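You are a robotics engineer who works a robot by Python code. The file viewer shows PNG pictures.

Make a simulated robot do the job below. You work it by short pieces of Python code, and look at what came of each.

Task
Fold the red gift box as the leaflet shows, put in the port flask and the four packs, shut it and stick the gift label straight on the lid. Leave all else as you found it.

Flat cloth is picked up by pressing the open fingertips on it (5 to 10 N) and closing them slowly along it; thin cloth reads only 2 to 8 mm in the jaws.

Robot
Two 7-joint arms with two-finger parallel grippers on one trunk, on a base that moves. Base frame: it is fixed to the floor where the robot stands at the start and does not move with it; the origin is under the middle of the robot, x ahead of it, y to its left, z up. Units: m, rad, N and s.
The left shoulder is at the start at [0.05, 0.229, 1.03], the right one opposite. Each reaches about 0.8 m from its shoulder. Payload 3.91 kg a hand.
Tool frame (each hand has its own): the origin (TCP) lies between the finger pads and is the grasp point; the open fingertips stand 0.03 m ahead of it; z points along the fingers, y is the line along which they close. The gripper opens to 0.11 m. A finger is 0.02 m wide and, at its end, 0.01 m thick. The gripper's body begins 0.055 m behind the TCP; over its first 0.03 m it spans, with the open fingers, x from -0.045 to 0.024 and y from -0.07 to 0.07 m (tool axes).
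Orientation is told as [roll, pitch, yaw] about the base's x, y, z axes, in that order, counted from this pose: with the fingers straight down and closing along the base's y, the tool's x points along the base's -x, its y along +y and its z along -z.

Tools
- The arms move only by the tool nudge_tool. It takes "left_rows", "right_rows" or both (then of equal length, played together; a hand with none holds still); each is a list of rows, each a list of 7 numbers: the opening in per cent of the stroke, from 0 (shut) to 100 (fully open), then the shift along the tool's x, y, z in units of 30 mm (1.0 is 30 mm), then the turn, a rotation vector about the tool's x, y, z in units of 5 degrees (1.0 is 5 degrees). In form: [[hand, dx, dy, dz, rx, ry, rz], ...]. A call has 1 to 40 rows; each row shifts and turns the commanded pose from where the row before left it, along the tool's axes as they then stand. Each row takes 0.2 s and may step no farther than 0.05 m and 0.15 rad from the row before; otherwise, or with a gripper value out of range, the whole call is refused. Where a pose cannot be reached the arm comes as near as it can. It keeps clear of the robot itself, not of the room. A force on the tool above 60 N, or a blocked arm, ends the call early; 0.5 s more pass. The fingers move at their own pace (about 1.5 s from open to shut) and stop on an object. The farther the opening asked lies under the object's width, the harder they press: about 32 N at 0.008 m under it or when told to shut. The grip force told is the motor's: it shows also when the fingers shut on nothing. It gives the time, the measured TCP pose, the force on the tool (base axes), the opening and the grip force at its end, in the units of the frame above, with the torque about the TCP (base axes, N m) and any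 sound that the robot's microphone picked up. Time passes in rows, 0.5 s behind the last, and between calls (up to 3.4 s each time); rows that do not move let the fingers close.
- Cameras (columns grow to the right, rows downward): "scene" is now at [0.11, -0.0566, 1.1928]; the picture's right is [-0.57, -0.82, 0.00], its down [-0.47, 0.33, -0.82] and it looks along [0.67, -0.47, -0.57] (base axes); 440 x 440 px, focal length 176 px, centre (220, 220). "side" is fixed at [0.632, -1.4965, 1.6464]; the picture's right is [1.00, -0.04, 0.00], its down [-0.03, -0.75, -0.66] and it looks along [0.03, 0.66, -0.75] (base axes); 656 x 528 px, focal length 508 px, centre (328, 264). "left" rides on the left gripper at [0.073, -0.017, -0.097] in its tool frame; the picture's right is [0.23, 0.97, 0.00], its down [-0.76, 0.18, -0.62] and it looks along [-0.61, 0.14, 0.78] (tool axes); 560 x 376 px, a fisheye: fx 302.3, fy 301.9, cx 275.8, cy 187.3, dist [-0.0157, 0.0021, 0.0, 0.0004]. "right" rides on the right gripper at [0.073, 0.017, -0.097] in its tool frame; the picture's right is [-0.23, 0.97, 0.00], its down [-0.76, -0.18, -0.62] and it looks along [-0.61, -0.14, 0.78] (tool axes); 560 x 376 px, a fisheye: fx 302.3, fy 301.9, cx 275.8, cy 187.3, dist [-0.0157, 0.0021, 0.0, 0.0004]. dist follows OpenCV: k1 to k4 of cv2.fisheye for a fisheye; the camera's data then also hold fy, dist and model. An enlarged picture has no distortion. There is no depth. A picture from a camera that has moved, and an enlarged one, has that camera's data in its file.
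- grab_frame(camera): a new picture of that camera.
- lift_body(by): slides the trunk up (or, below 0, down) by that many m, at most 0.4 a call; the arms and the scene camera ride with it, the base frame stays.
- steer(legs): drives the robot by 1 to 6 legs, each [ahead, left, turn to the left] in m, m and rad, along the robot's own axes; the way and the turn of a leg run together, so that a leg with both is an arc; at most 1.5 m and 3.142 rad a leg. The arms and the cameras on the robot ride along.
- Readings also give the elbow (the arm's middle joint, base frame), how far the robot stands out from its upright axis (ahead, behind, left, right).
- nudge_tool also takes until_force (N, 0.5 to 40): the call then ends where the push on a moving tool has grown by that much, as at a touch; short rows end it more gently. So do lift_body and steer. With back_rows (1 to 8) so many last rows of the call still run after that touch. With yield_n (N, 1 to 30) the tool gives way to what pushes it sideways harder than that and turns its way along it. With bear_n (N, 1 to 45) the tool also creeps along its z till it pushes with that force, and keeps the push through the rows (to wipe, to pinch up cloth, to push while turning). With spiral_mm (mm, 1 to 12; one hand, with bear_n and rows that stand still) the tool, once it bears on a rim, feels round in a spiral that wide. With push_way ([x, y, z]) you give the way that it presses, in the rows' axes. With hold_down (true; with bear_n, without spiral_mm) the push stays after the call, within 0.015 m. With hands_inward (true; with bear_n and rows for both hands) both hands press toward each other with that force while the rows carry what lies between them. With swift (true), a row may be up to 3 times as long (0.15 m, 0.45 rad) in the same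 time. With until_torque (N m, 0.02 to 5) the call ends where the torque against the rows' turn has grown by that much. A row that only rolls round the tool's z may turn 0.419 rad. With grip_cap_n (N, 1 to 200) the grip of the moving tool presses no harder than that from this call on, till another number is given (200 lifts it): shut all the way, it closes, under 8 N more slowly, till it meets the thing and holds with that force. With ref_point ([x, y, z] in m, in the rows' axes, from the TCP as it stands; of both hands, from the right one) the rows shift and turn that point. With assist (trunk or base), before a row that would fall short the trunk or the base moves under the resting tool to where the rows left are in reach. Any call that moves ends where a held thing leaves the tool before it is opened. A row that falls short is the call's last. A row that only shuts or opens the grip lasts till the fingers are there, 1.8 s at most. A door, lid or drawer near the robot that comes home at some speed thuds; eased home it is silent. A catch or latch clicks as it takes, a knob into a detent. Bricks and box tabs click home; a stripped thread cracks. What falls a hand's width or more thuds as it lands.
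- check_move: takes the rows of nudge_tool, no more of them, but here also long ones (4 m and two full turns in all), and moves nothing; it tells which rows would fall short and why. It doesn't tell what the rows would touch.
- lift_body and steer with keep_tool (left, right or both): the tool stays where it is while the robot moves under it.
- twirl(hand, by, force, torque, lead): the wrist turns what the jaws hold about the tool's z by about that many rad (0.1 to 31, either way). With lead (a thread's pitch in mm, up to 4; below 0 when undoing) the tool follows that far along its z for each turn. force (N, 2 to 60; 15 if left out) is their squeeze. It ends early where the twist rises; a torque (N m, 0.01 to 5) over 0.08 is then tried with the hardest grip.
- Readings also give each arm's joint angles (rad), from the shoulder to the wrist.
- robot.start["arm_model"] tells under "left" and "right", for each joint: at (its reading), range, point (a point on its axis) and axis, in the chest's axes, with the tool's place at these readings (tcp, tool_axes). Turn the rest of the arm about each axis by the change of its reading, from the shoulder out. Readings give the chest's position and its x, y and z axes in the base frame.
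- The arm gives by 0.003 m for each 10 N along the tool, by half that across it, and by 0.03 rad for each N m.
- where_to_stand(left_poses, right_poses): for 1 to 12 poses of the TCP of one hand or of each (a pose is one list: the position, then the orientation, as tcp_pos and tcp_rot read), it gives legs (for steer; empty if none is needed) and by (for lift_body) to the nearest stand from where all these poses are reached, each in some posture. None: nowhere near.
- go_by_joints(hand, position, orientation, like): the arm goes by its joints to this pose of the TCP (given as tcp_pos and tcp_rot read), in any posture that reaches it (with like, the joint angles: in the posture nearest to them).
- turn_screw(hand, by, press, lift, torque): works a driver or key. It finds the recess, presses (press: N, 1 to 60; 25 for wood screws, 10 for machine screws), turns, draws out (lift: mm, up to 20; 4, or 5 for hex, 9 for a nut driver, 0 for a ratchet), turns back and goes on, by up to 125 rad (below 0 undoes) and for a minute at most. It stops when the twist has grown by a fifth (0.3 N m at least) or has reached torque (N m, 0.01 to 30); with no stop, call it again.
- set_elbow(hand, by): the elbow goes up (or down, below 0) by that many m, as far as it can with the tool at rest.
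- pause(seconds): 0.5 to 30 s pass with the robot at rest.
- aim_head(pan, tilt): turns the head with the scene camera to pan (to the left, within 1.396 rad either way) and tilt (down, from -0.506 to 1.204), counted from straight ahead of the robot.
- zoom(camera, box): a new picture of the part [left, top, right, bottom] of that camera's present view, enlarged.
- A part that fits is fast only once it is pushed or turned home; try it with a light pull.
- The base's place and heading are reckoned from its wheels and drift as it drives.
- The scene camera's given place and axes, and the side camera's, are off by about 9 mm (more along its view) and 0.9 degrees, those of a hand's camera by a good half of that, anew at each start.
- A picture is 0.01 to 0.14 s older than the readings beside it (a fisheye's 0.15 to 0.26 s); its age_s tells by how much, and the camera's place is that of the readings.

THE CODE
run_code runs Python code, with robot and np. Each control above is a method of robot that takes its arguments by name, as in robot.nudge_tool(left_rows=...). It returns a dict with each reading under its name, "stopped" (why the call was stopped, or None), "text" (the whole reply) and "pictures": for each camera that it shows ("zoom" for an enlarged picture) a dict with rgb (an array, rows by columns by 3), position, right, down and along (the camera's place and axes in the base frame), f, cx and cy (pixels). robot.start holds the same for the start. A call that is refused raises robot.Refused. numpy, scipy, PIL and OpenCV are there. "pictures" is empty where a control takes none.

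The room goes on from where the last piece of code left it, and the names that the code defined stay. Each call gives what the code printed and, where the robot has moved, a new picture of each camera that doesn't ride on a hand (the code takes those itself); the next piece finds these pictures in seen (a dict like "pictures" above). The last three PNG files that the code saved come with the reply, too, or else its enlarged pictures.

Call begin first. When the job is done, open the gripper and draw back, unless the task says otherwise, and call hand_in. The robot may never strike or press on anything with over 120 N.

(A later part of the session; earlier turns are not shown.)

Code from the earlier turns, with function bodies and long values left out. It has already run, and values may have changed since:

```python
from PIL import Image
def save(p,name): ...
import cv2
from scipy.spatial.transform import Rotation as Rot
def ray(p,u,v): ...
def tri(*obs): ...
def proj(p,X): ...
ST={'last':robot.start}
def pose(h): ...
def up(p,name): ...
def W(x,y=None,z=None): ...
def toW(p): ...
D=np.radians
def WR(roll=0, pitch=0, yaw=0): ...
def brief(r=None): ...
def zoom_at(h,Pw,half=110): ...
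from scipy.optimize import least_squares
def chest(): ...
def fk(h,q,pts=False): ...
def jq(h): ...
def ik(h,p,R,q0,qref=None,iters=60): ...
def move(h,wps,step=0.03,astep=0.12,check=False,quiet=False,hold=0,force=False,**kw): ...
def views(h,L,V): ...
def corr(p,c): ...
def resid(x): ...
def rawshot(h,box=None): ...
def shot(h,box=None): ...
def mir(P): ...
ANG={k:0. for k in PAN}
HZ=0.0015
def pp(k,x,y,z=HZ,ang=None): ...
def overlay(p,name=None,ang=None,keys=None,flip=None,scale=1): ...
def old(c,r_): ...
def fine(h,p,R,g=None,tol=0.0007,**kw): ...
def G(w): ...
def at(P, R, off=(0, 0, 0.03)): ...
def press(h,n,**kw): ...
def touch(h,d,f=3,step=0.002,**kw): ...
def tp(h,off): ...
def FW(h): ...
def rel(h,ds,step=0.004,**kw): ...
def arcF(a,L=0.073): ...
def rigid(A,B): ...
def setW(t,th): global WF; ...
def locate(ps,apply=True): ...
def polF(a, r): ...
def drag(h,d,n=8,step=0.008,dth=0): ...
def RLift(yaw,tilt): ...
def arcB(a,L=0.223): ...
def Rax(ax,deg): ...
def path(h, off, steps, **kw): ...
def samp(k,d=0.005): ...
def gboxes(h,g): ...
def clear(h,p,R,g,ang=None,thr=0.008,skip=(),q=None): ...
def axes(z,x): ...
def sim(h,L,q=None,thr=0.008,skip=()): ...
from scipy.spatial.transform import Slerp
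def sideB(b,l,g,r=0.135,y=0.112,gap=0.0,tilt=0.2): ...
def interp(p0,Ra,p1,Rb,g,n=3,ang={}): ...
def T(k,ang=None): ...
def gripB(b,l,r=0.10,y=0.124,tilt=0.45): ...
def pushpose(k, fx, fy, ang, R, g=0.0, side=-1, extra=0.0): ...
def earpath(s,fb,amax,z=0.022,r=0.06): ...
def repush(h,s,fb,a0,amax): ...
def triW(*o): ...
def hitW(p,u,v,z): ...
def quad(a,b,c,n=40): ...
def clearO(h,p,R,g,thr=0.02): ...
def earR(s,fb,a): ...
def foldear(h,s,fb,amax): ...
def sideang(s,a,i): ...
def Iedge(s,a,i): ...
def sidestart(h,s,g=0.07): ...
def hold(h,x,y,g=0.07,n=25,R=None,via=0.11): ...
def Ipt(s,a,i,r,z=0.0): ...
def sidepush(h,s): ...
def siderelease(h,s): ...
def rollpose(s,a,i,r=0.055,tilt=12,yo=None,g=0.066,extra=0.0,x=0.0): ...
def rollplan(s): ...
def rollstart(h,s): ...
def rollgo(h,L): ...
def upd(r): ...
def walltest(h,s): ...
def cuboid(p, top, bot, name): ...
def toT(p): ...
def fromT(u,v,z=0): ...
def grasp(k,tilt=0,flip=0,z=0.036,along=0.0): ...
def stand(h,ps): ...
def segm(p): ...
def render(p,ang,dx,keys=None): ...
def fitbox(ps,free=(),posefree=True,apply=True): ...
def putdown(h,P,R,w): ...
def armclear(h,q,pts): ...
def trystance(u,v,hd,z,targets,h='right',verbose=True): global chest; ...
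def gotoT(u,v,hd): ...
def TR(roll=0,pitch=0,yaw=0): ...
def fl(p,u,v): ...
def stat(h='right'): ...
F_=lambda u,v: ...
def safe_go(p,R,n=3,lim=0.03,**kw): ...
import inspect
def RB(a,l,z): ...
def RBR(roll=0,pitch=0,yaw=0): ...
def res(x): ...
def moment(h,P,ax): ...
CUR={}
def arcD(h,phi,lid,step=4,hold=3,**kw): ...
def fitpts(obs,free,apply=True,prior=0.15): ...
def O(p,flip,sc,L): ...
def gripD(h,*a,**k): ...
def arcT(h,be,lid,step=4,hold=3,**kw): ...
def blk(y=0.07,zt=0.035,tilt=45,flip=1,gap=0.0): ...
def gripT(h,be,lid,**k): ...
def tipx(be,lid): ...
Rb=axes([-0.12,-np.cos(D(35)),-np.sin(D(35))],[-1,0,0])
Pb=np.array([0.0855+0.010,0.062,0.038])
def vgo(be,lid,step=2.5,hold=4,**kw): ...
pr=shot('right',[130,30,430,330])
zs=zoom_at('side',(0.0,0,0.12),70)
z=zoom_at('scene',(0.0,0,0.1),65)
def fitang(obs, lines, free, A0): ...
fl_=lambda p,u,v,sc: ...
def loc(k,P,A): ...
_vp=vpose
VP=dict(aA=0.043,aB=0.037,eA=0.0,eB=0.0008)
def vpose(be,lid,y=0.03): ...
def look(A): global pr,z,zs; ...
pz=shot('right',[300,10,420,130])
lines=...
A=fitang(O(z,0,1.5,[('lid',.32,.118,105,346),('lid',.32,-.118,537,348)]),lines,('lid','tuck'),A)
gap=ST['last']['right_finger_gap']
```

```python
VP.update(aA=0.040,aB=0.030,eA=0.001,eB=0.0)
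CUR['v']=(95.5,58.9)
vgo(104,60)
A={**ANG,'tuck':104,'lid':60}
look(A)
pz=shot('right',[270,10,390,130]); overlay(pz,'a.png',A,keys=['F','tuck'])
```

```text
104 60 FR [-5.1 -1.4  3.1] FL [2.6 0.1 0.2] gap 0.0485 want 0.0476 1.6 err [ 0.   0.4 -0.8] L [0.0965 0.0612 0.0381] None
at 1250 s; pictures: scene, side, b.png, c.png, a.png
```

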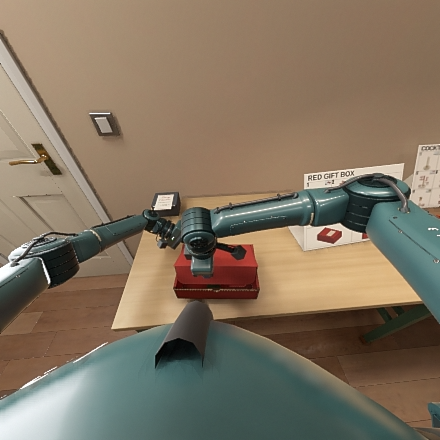

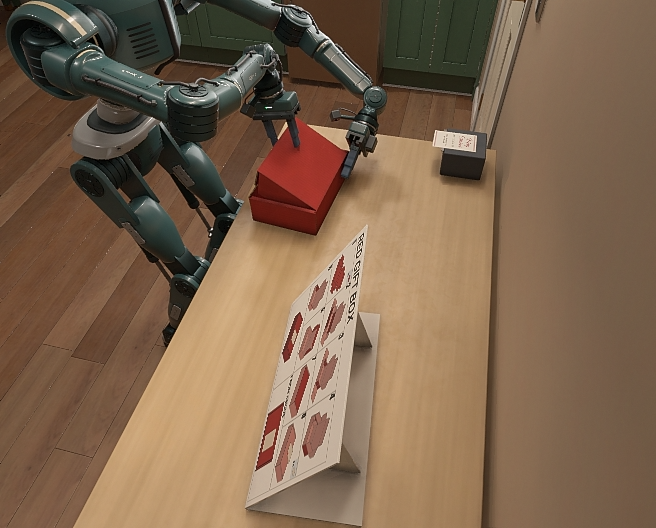

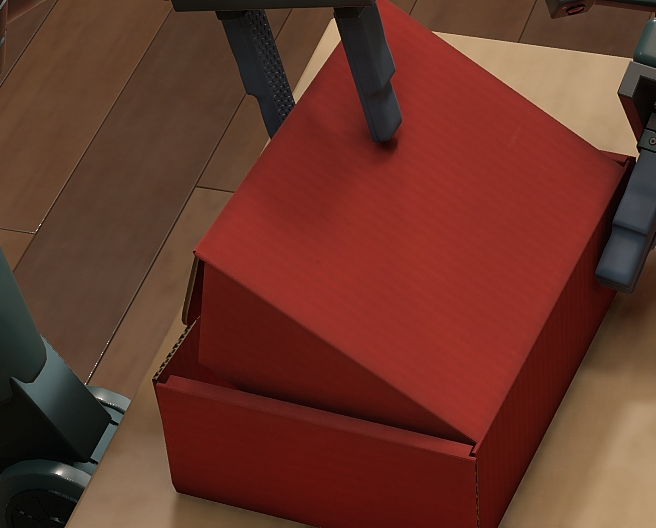

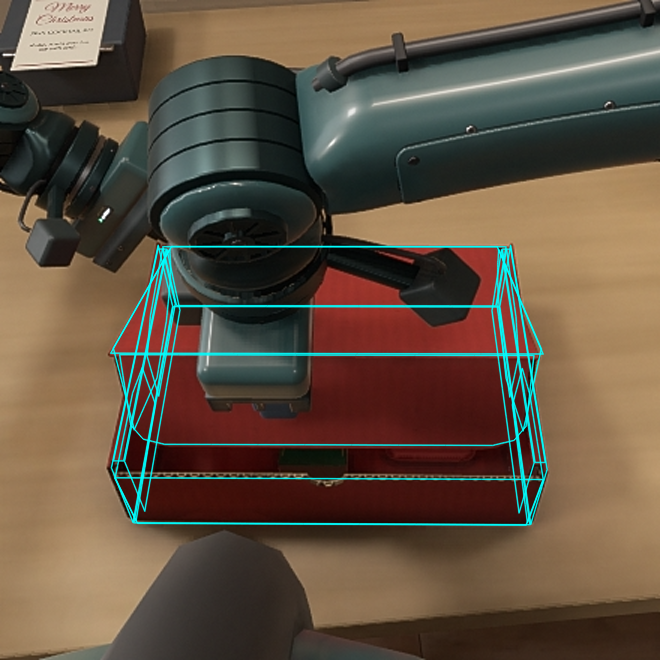

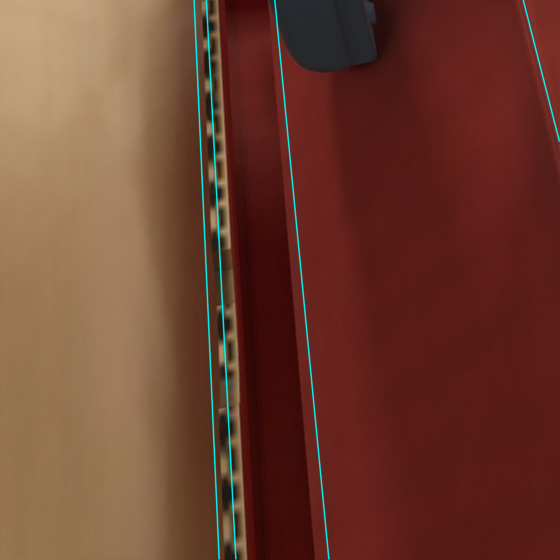

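```python
r=vgo(104,67,step=1.5,until_force=5)
if not r['stopped']: r=vgo(104,74,step=1.5,until_force=5)
A={**ANG,'tuck':104,'lid':74}
look(A)
pz=shot('right',[270,10,390,130]); overlay(pz,'a.png',A,keys=['F','tuck'])
```

```text
104 67 FR [-4.7 -0.6  2.1] FL [ 2.5 -0.3  0.2] gap 0.0485 want 0.0476 1.9 err [ 1.1 -0.4 -0.8] L [0.0964 0.0612 0.0381] None
104 74 FR [-3.5 -0.7  1. ] FL [ 2.  -0.1  0. ] gap 0.0482 want 0.0476 1.2 err [-0.3 -0.3  0.4] L [0.0963 0.0624 0.0388] None
at 1254 s; pictures: scene, side, b.png, c.png, a.png
```

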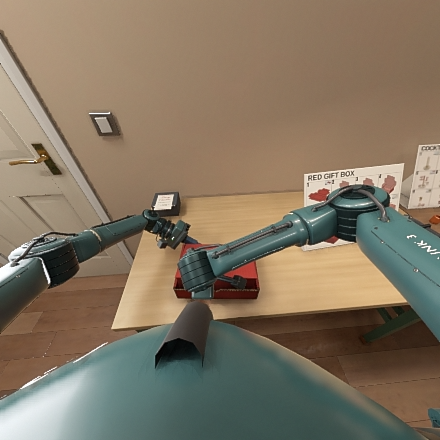

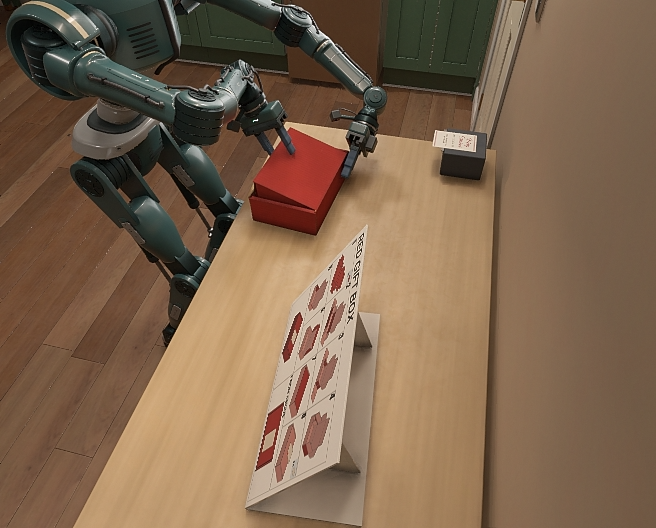

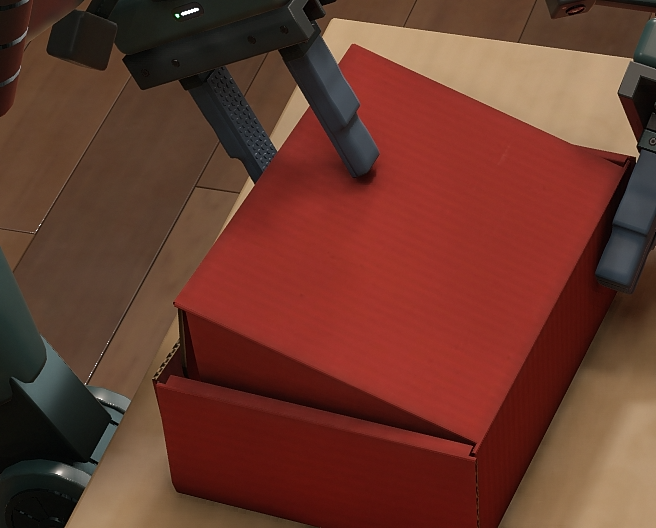

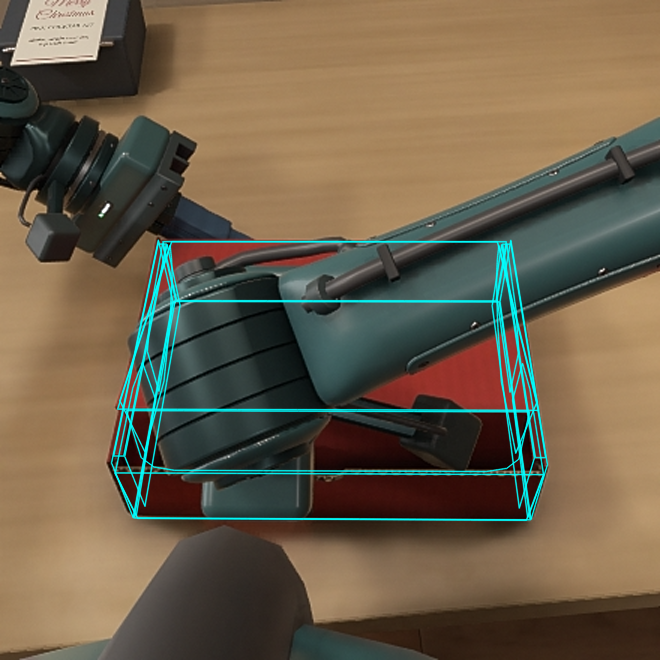

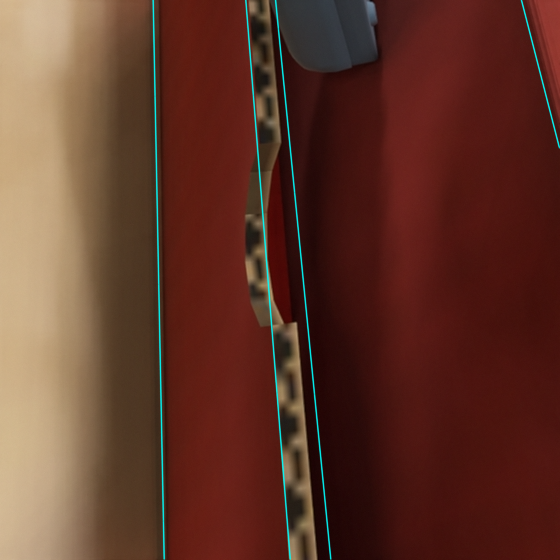

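```python
g=0.048; offA=(0,-g/2,0.03)
PA=tp('right',offA); p0,R0r=pose('right'); Rv=axes([-0.06,0,-1],[0,-1,0]); sl=Slerp([0,1],Rot.from_matrix([R0r,Rv]))
A={**ANG,'tuck':100,'lid':74}; la=loc('lid',PA,A); print(PA,la)
wps=[(at(PA+[0,0,0.002*s_],sl(s_).as_matrix(),offA),sl(s_).as_matrix()) for s_ in np.linspace(0,1,13)[1:]]
r=move('right',wps,hold=4,quiet=True); print(FW('right'),FW('left'),r['stopped'])
look({**ANG,'tuck':98,'lid':75})
```

```text
[-0.0347  0.0244  0.1114] [ 0.2802  0.0244 -0.0017]
[-0.2  0.2 -0.3] [ 0.4 -0.1  0.1] None
at 1257 s; pictures: scene, side, a.png, b.png, c.png
```

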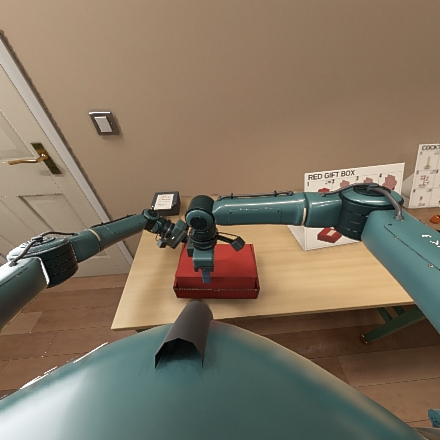

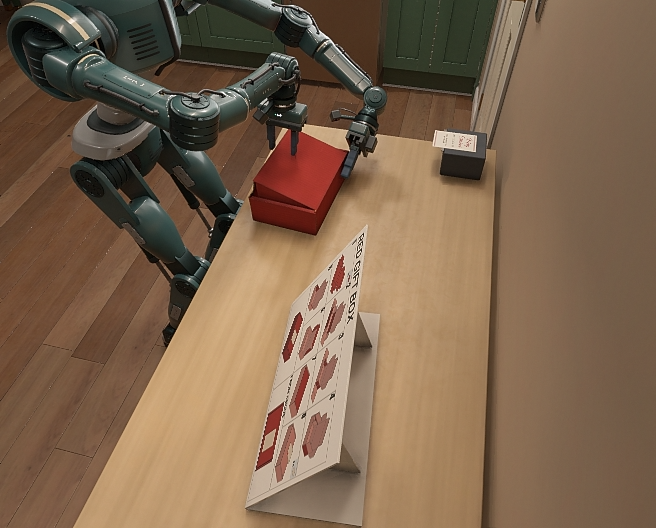

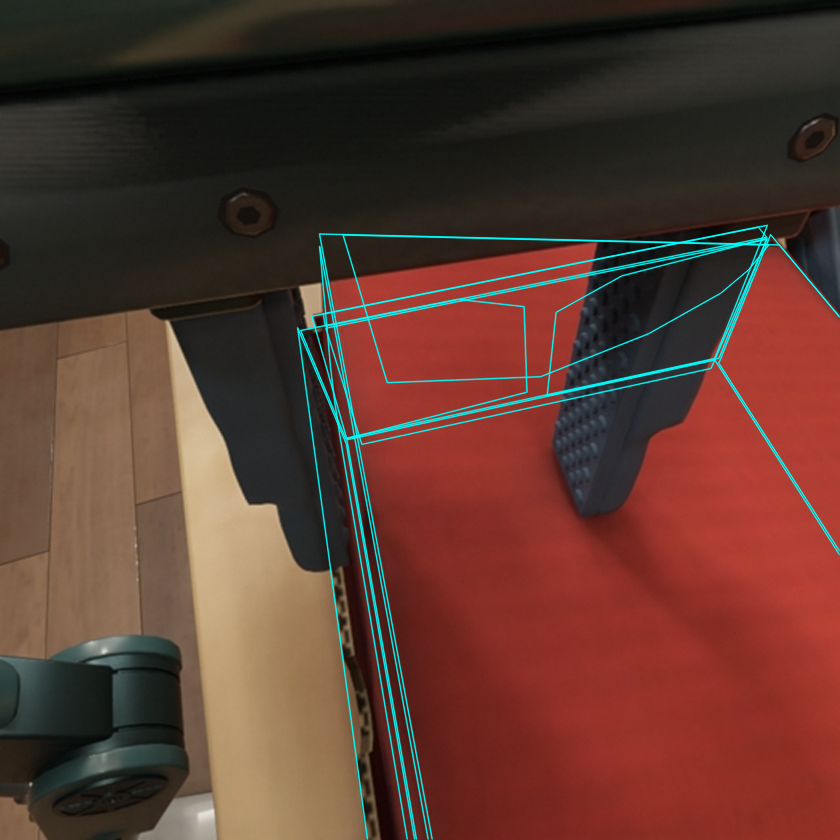

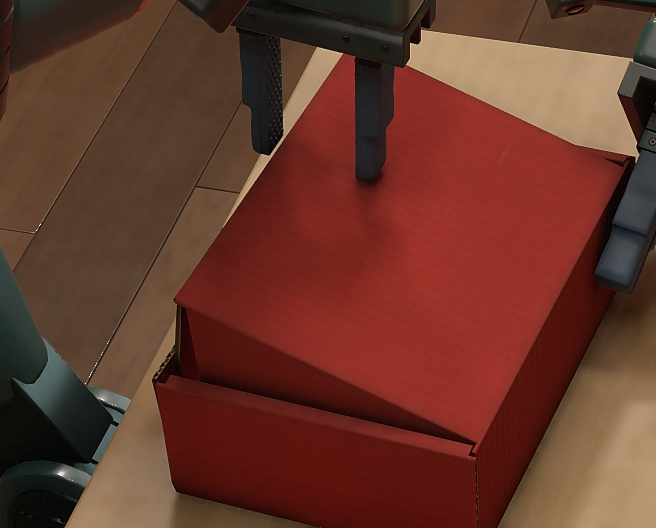

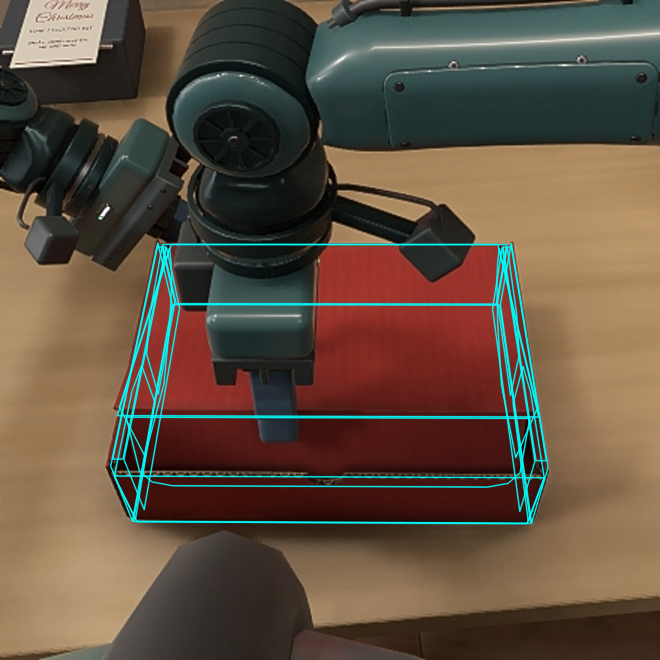

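```python
rel('right',[(0,0,0.03)],step=0.015)
R=WR(0,0,0)
move('right',[(at((-0.052,0,0.135),R),R,G(0.06))],quiet=True,hold=2)
move('left',[(at(Pb+[0.012,0.01,0.005],Rb),Rb),(at((0.10,0.20,0.12),Rb),Rb)],step=0.015,quiet=True)
fine('right',at((-0.052,0,0.122),R),R)
for zt in(0.105,0.095,0.087,0.081,0.077):
    r=move('right',[(at((-0.055,0,zt),R),R)],step=0.003,quiet=True,until_force=8,hold=3)
    print(zt,tp('right',(0,0,0.03)),FW('right'),r['stopped'])
    if r['stopped']: break
zs=zoom_at('side',(-0.02,-0.03,0.09),55); save(zs,'b.png')
z=zoom_at('scene',(0.0,0,0.07),60); save(z,'c.png')
```

```text
0.105 [-0.055   0.0005  0.108 ] [-0.4  0.   1.1] None
0.095 [-0.054  -0.0004  0.0932] [1.  0.2 0. ] None
0.087 [-0.0547 -0.0012  0.0868] [ 0.  -0.3  1.2] None
0.081 [-0.0543  0.0001  0.0802] [ 0.6 -1.3  0.4] None
0.077 [-0.0564  0.0008  0.0787] [1.  0.1 1.1] None
at 1273 s; pictures: scene, side, b.png, c.png
```

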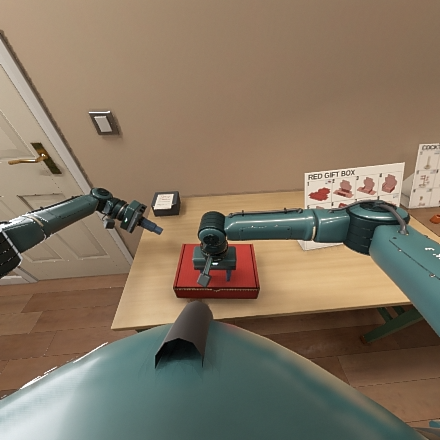

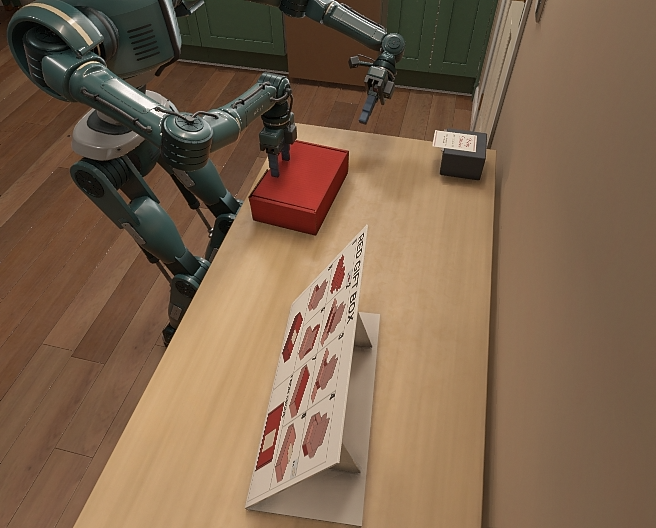

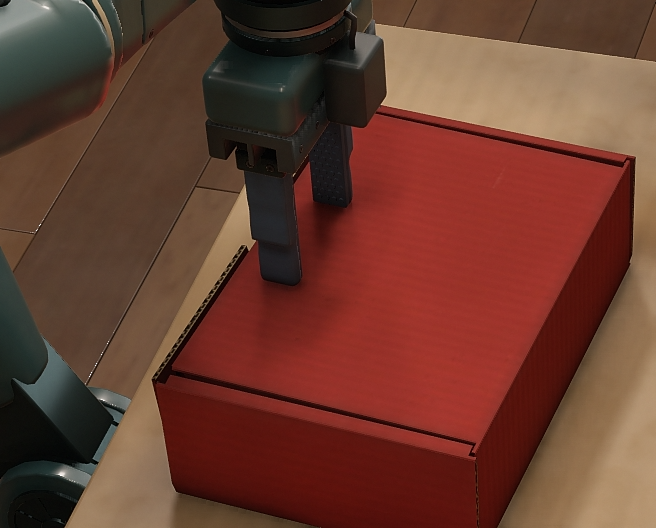

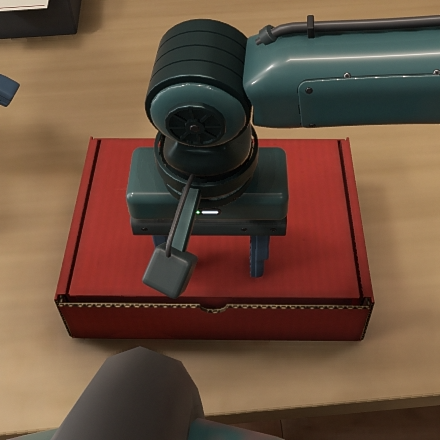

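```python
for i in range(4):
    r=touch('right',(0,0,-0.0025),f=5,step=0.00125,hold=3)
    print(tp('right',(0,0,0.03)),FW('right'),r['stopped'])
    if r['stopped'] or FW('right')[2]>5: break
r=upd(robot.pause(seconds=2)); print(tp('right',(0,0,0.03)),FW('right'))
zs0=zoom_at('side',(-0.02,-0.03,0.06),55); save(zs0,'a.png')
rel('right',[(0,0,0.01)],step=0.002); rel('right',[(0,0,0.04),(-0.02,-0.2,0.10)],step=0.02,hold=3)
r=upd(robot.pause(seconds=3))
zs=zoom_at('side',(-0.02,-0.03,0.06),55); save(zs,'b.png')
z=zoom_at('scene',(0.0,0,0.07),50); save(z,'c.png')
```

```text
[-0.0557  0.0012  0.0756] [ 0.2 -0.3 -0.3] None
[-0.0568  0.0017  0.0733] [0.1 0.9 1.1] None
[-0.0554  0.0015  0.0713] [-0.3 -0.8  5.1] None
[-0.0554  0.0015  0.0713] [-0.5 -0.5  4.6]
at 1286 s; pictures: scene, side, a.png, b.png, c.png
```

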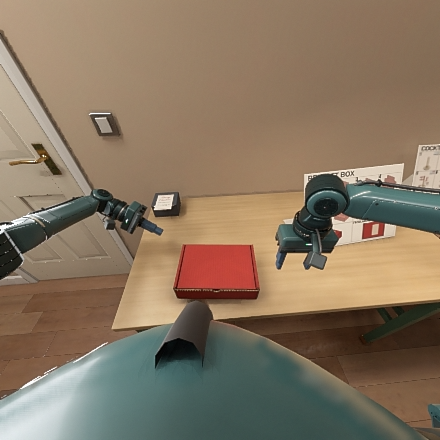

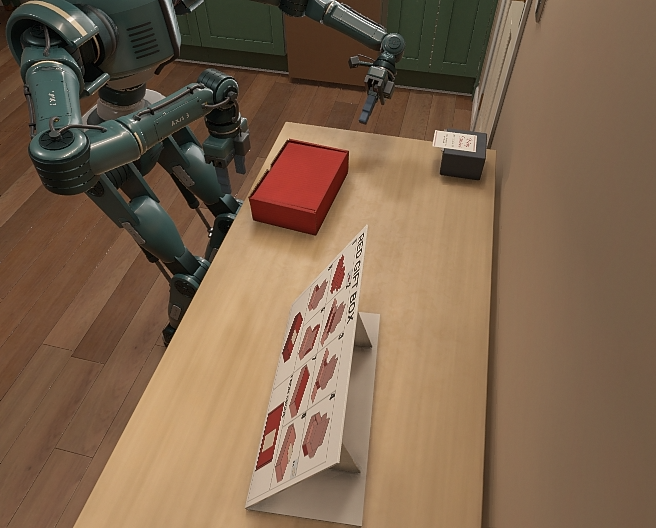

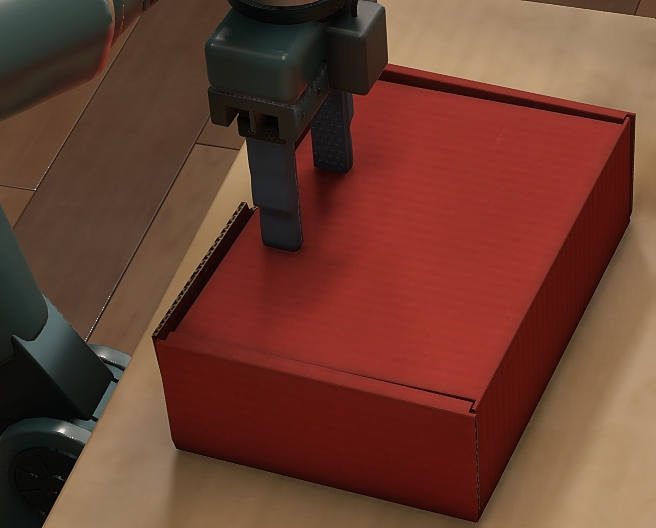

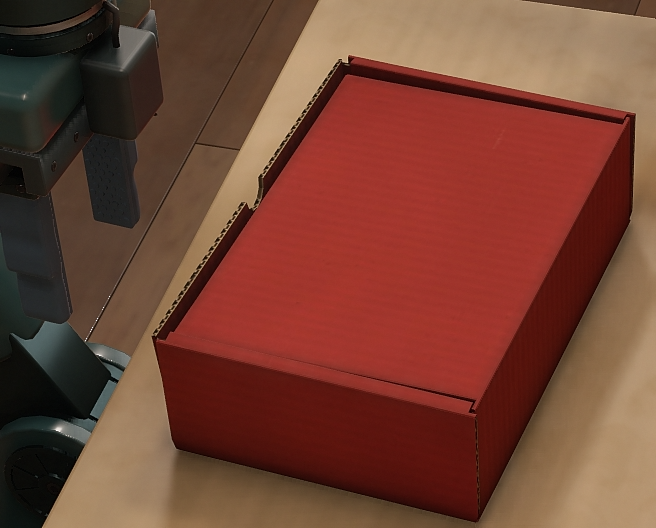

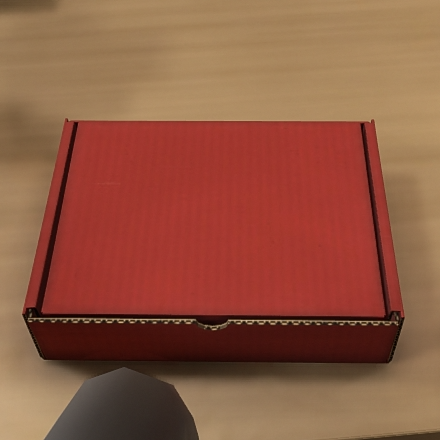

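```python
ANG.update(lid=92,tuck=87)
R=WR(0,-35,10)
move('left',[(W(0.17,0.22,0.22),R,G(0.11))],quiet=True,hold=3); print(jq('left'))
pd1=zoom_at('left',(0.36,0.25,0.08),70); up(pd1,'a.png')
zd=zoom_at('scene',(0.37,0.25,0.06),22); save(zd,'c.png')
zsd=zoom_at('side',(0.38,0.25,0.05),42); save(zsd,'b.png')
```

```text
[ 1.672  0.682 -1.911  1.55   1.054 -1.033  1.267]
at 1289 s; pictures: scene, side, a.png, c.png, b.png
```

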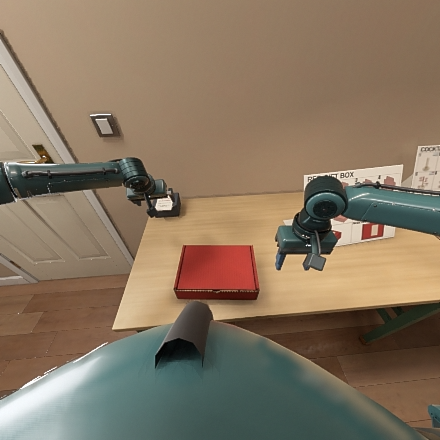

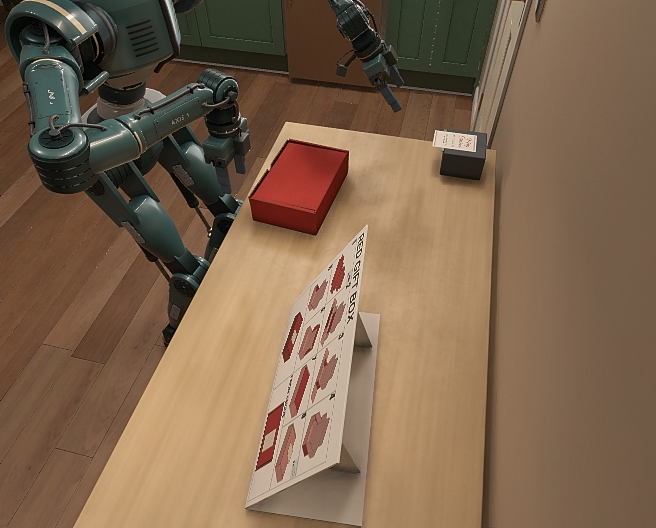

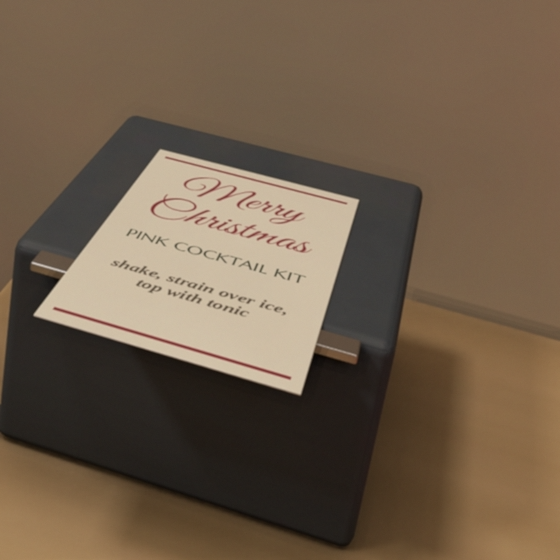

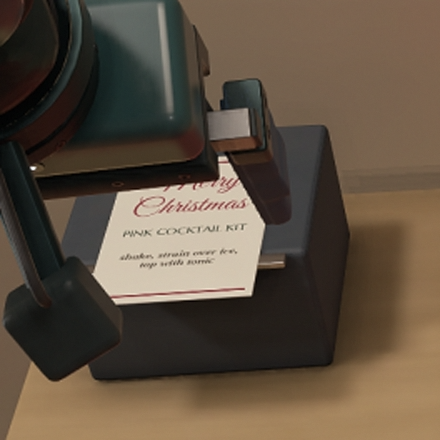

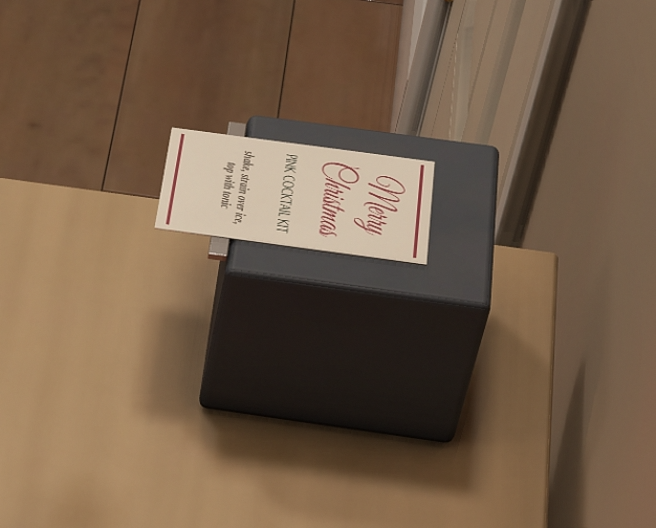

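```python
R=WR(0,-25,40)
move('left',[(W(0.24,0.13,0.25),R)],quiet=True,hold=3); print(jq('left'))
pd2=zoom_at('left',(0.37,0.25,0.07),70); up(pd2,'a.png')
```

```text
[ 1.62   0.073 -1.766  0.672  1.33  -1.382  1.337]
at 1291 s; pictures: scene, side, a.png
```

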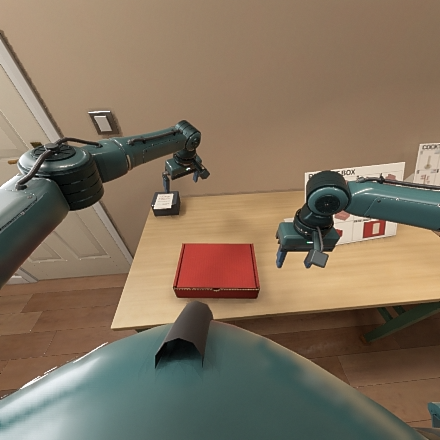

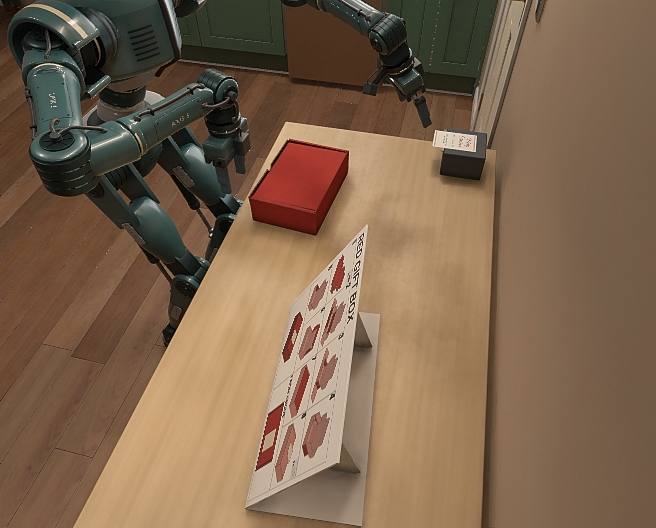

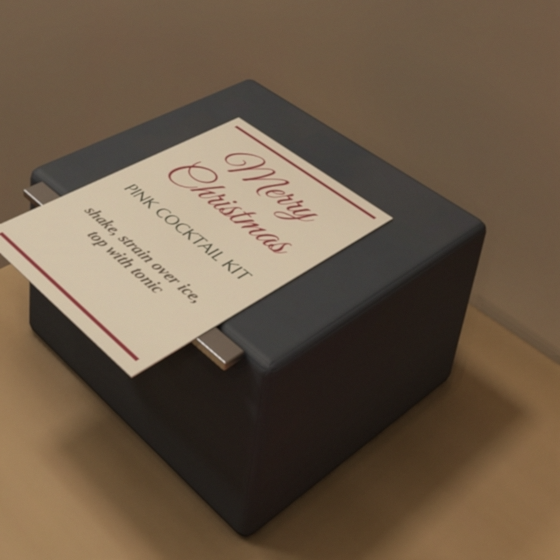

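```python
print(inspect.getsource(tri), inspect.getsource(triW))
pairs={'BL':((161,149),(240,118)),'BR':((358,200),(392,218)),'FR':((301,395),(132,376)),'barR':((358,355),(226,364)),'botFR':((349,547),(245,536))}
LP={}
for k,(a,b) in pairs.items():
    LP[k]=triW(fl(pd1,*a),fl(pd2,*b)); print(k,LP[k])
```

```text
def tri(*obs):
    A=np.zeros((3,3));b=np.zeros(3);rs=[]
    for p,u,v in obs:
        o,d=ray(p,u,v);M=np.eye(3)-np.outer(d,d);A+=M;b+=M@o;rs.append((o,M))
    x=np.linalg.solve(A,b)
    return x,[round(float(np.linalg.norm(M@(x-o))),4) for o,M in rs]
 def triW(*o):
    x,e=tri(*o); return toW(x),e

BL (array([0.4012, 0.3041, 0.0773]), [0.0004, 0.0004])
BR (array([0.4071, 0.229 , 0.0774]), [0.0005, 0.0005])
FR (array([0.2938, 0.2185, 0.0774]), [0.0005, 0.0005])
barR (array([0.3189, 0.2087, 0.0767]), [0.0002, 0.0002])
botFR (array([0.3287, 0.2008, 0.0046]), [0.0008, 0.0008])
at 1291 s; pictures: none, as the robot has not moved
```

```python
LA=5.0; ea=np.array([np.cos(D(LA)),np.sin(D(LA)),0]); eb=np.array([-ea[1],ea[0],0])
LF=np.array([0.2938,0.2185,0.0774])+0.0377*eb
def Rlab(yaw,tilt,side):
    zz=np.array([np.cos(D(yaw))*np.cos(D(tilt)),np.sin(D(yaw))*np.cos(D(tilt)),-np.sin(D(tilt))])
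    return axes(zz,side*np.array([-np.sin(D(yaw)),np.cos(D(yaw)),0]))
for side in(-1,1):
    q=jq('left'); print('side',side)
    for lab,P_,R_ in[('pre',LF-0.02*ea,Rlab(LA,1.5,side)),('grasp',LF+0.019*ea,Rlab(LA,1.5,side)),('lift',LF+[-0.02,0,0.06],Rlab(LA,1.5,side)),('place',np.array([-0.038,-0.018,0.088]),Rlab(0,7,side))]:
        q,e,a=ik('left',at(P_,R_),R_,q,iters=150); PP=fk('left',q,True)[2]
        print(lab,q.round(2),round(e,3),round(a,2),clear('left',at(P_,R_),R_,0.02,thr=0.02,q=q),toW(PP[3]).round(2),toW(PP[5]).round(2))
```

```text
side -1
pre [ 0.54  0.3  -0.61  0.93 -1.57 -0.43  2.98] 0.001 0.76 [('palm', 'table', 10), ('body', 'table', 14)] [-0.23  0.3   0.18] [0.05 0.23 0.09]
grasp [ 0.77  0.27 -0.92  0.62 -1.57 -0.5   2.98] 0.002 1.06 [('palm', 'table', 10), ('body', 'table', 14)] [-0.17  0.29  0.22] [0.09 0.24 0.09]
lift [ 0.43 -0.05  0.12  1.18  0.08 -0.05  1.39] 0.0 0.0 [] [-0.25  0.21  0.16] [0.05 0.24 0.14]
place [-0.11  0.09 -1.    1.76  1.7   1.01 -0.14] 0.0 0.0 [('fin+', 'F', -7), ('tip+', 'lid', -2), ('fin+', 'lid', -3), ('tip+', 'tuck', 13), ('fin+', 'tuck', -1)] [-0.42  0.23  0.12] [-0.26 -0.02  0.11]
side 1
pre [ 0.72  0.43 -1.12  0.92 -1.22 -0.65  0.7 ] 0.0 0.0 [('palm', 'table', 10), ('body', 'table', 14)] [-0.2   0.34  0.22] [0.05 0.24 0.08]
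grasp [ 0.85  0.29 -1.21  0.58 -1.36 -0.59  0.96] 0.0 0.0 [('palm', 'table', 10), ('body', 'table', 14)] [-0.16  0.29  0.24] [0.09 0.24 0.08]
lift [ 0.67  0.51 -0.92  1.17 -1.   -0.59  0.33] 0.0 0.0 [] [-0.21  0.36  0.22] [0.05 0.24 0.14]
place [-0.01  0.16 -1.12  1.76 -1.35 -1.13 -0.11] 0.0 0.0 [('fin-', 'F', -7), ('tip-', 'lid', -2), ('fin-', 'lid', -3), ('tip-', 'tuck', 13), ('fin-', 'tuck', -1)] [-0.39  0.25  0.12] [-0.26 -0.02  0.11]
at 1291 s; pictures: none, as the robot has not moved
```

```python
Rg=Rlab(LA,1.5,1)
wps=[(W(0.20,0.24,0.25),WR(0,-40,0),G(0.03)),(at(LF+[-0.05,0,0.15],Rlab(LA,25,1)),Rlab(LA,25,1)),(at(LF+[-0.05,0,0.14],Rg),Rg)]
move('left',wps,check=True)
```

```text
every row is in reach
at 1291 s; pictures: scene, side
```

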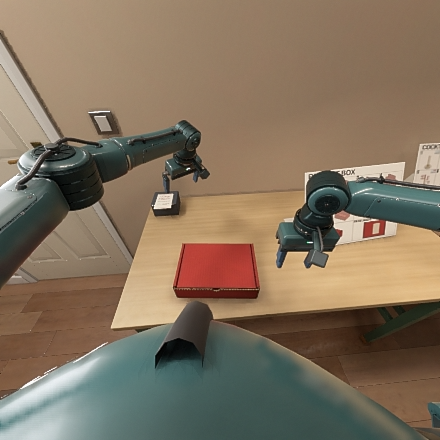

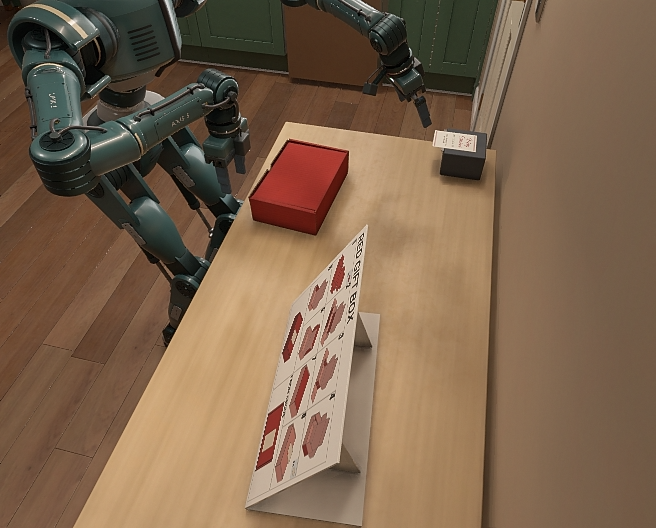

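```python
move('left',wps,step=0.025,quiet=True); print(jq('left'))
r=upd(robot.lift_body(by=-0.06)); brief(r)
move('left',[(at(LF-0.03*ea+[0,0,0.03],Rg),Rg)],step=0.015,quiet=True); print(jq('left'),toW(ST['last']['left_elbow']))
pl=shot('left'); up(pl,'a.png')
```

```text
[ 1.414  0.731 -2.035  1.536 -0.468 -1.047  0.654]
t 1297.6 stop: None chest [0.1805, -0.3172, 1.1307] 
  l tcp [0.2105 0.2549 0.16  ] tip [0.2404 0.2575 0.1595] rpy [ 89.    0.2 -84.9] F [-0.2  0.7 -0.5] gap 0.0306 0.0
  r tcp [-0.0751 -0.1981  0.1525] tip [-0.0751 -0.1982  0.1225] rpy [-0.1  0.2 -0.2] F [0.3 0.  0.1] gap 0.0601 0.1
  >> stops so far: 1
[ 1.312  0.611 -2.042  1.316 -0.524 -1.007  0.773] [-0.1402  0.3851  0.2951]
at 1299 s; pictures: scene, side, a.png
```

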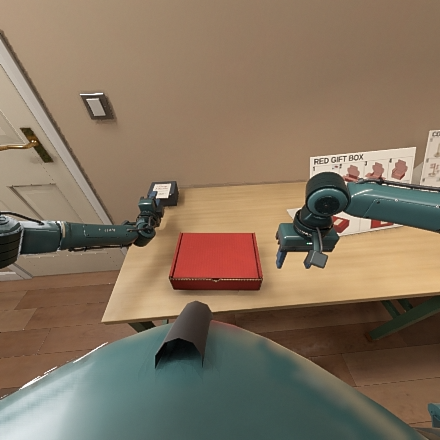

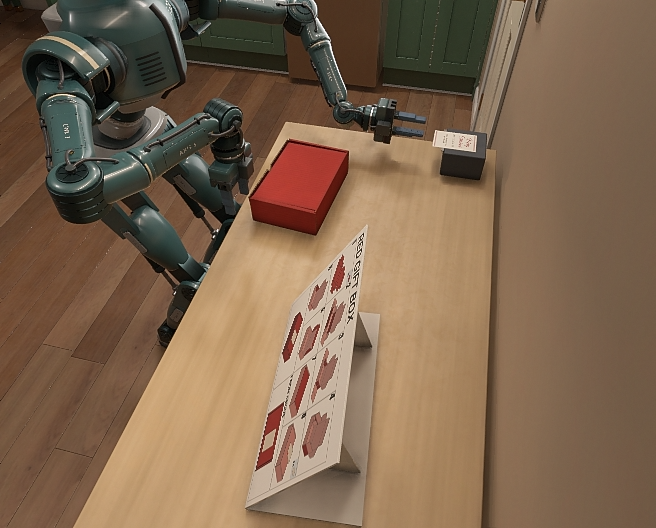

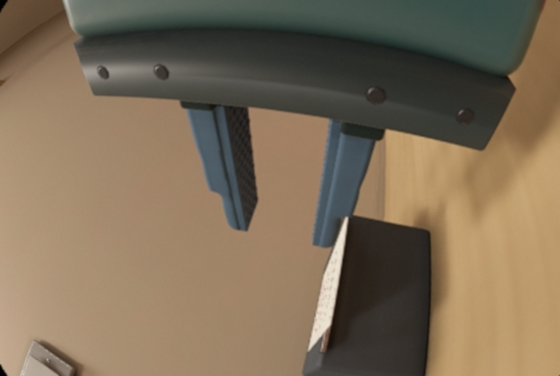

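```python
r=move('left',[(at(LF-0.010*ea,Rg),Rg)],step=0.005,quiet=True,until_force=5); print(r['stopped'])
fine('left',at(LF-0.010*ea,Rg),Rg); print(tp('left',(0,0,0.03)),LF-0.010*ea,FW('left'))
pl=shot('left',[170,10,370,210])
im=pl['rgb'].copy()
Lc=[LF-0.0377*eb,LF+0.0377*eb,LF+0.0377*eb+0.1138*ea,LF-0.0377*eb+0.1138*ea]
for P_ in Lc: cv2.circle(im,tuple(np.int32(proj(pl,W(P_))[0])),3,(0,255,255),1)
Image.fromarray(im[::-1,::-1].copy()).save('a.png')
zsd=zoom_at('side',(0.30,0.25,0.06),55); save(zsd,'b.png')
zd=zoom_at('scene',(0.33,0.25,0.07),25); save(zd,'c.png')
```

```text
None
[0.2815 0.2557 0.0766] [0.2806 0.2552 0.0774] [ 0.6 -0.3  0.1]
at 1302 s; pictures: scene, side, a.png, b.png, c.png
```

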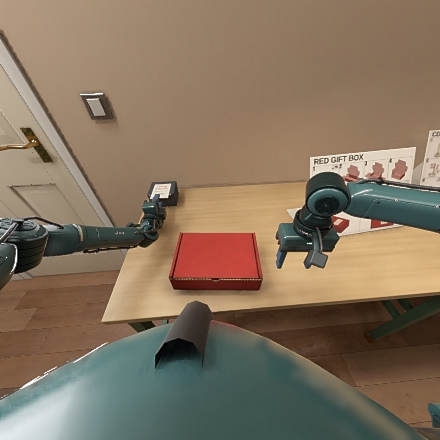

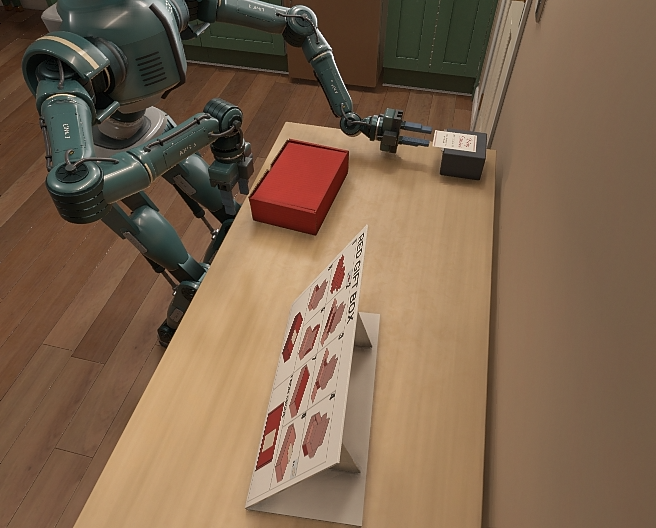

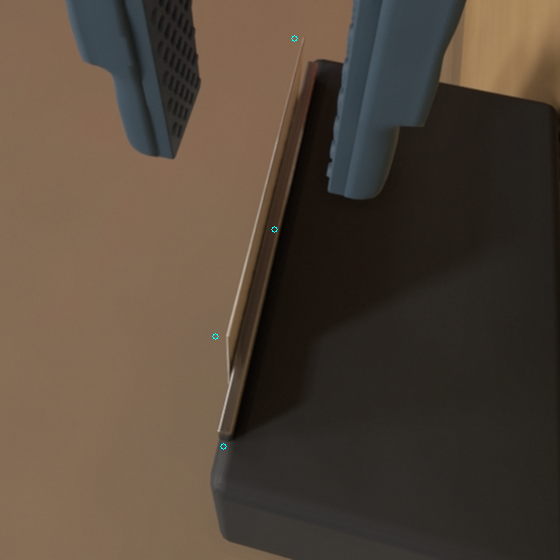

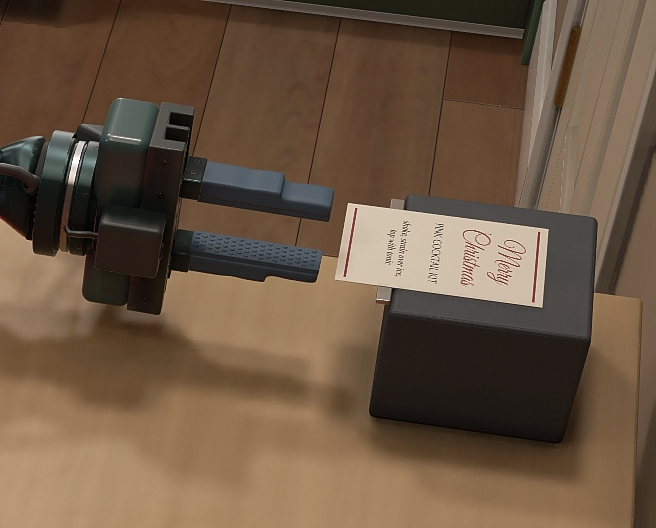

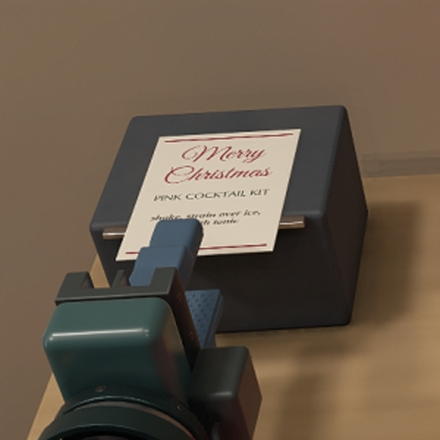

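```python
LF[2]=0.0757
r=move('left',[(at(LF+0.012*ea,Rg),Rg,G(0.02))],step=0.004,quiet=True,until_force=4); print(r['stopped'])
fine('left',at(LF+0.019*ea,Rg),Rg); print(tp('left',(0,0,0.03)),LF+0.019*ea,FW('left'))
zsd0=zoom_at('side',(0.33,0.25,0.06),45); save(zsd0,'b.png')
pl=shot('left',[170,10,370,210]); up(pl,'a.png')
```

```text
None
[0.31   0.2565 0.076 ] [0.3094 0.2577 0.0757] [-0.2  0.8 -0.2]
at 1306 s; pictures: scene, side, b.png, a.png
```

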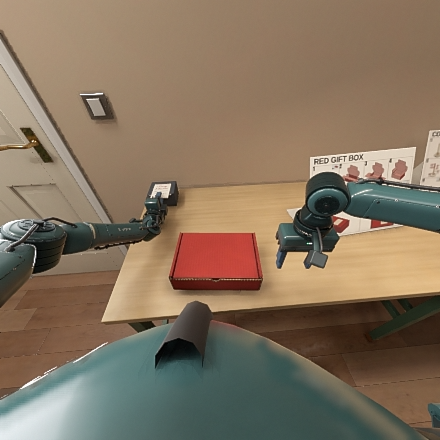

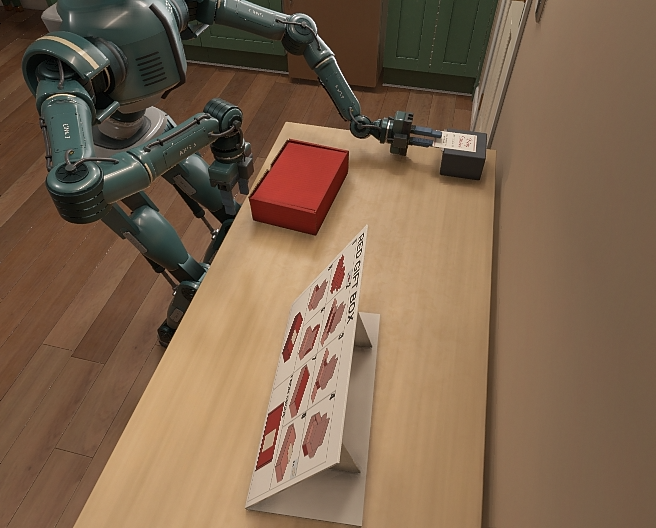

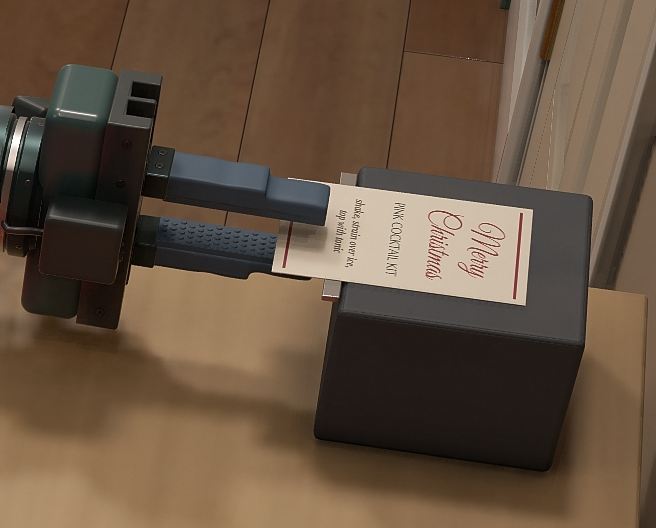

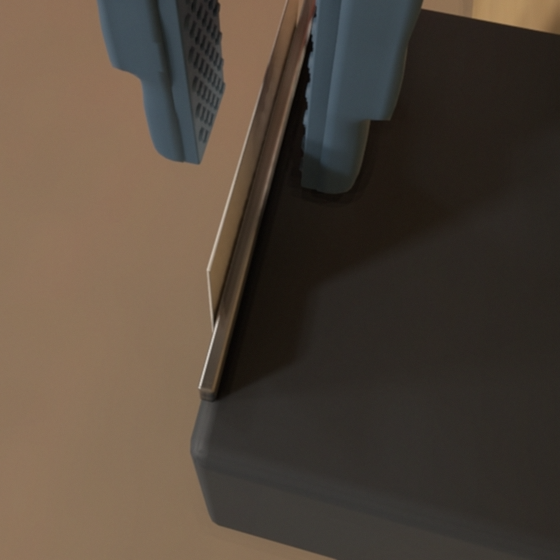

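```python
r=move('left',[(None,None,0)],hold=5,quiet=True); print(r['left_finger_gap'],r['left_finger_force'],FW('left'),r['left_torque'])
for i in range(3):
    r=touch('left',-0.003*ea+[0,0,0.001],f=5,step=0.001,hold=3); print(tp('left',(0,0,0.03)),FW('left'),r['left_torque'],r['stopped'])
    if r['stopped'] or np.linalg.norm(FW('left'))>4: break
zsd=zoom_at('side',(0.33,0.25,0.06),45); save(zsd,'b.png')
pl=shot('left',[170,10,370,210]); up(pl,'a.png')
```

```text
0.0 30.3 [0.2 0.3 3.6] [-0.02, -0.22, 0.0]
[0.306  0.2568 0.0755] [ 0.9  1.4 -0.2] [-0.04, -0.1, -0.01] None
[0.305  0.2568 0.0768] [-0.   0.1  0.8] [0.01, -0.04, -0.05] stopped in row 4 (left hand): the force on the tool changed by as much as was asked; the commanded pose now lies on the row's line, as far along as the tool got
at 1311 s; pictures: scene, side, b.png, a.png
```

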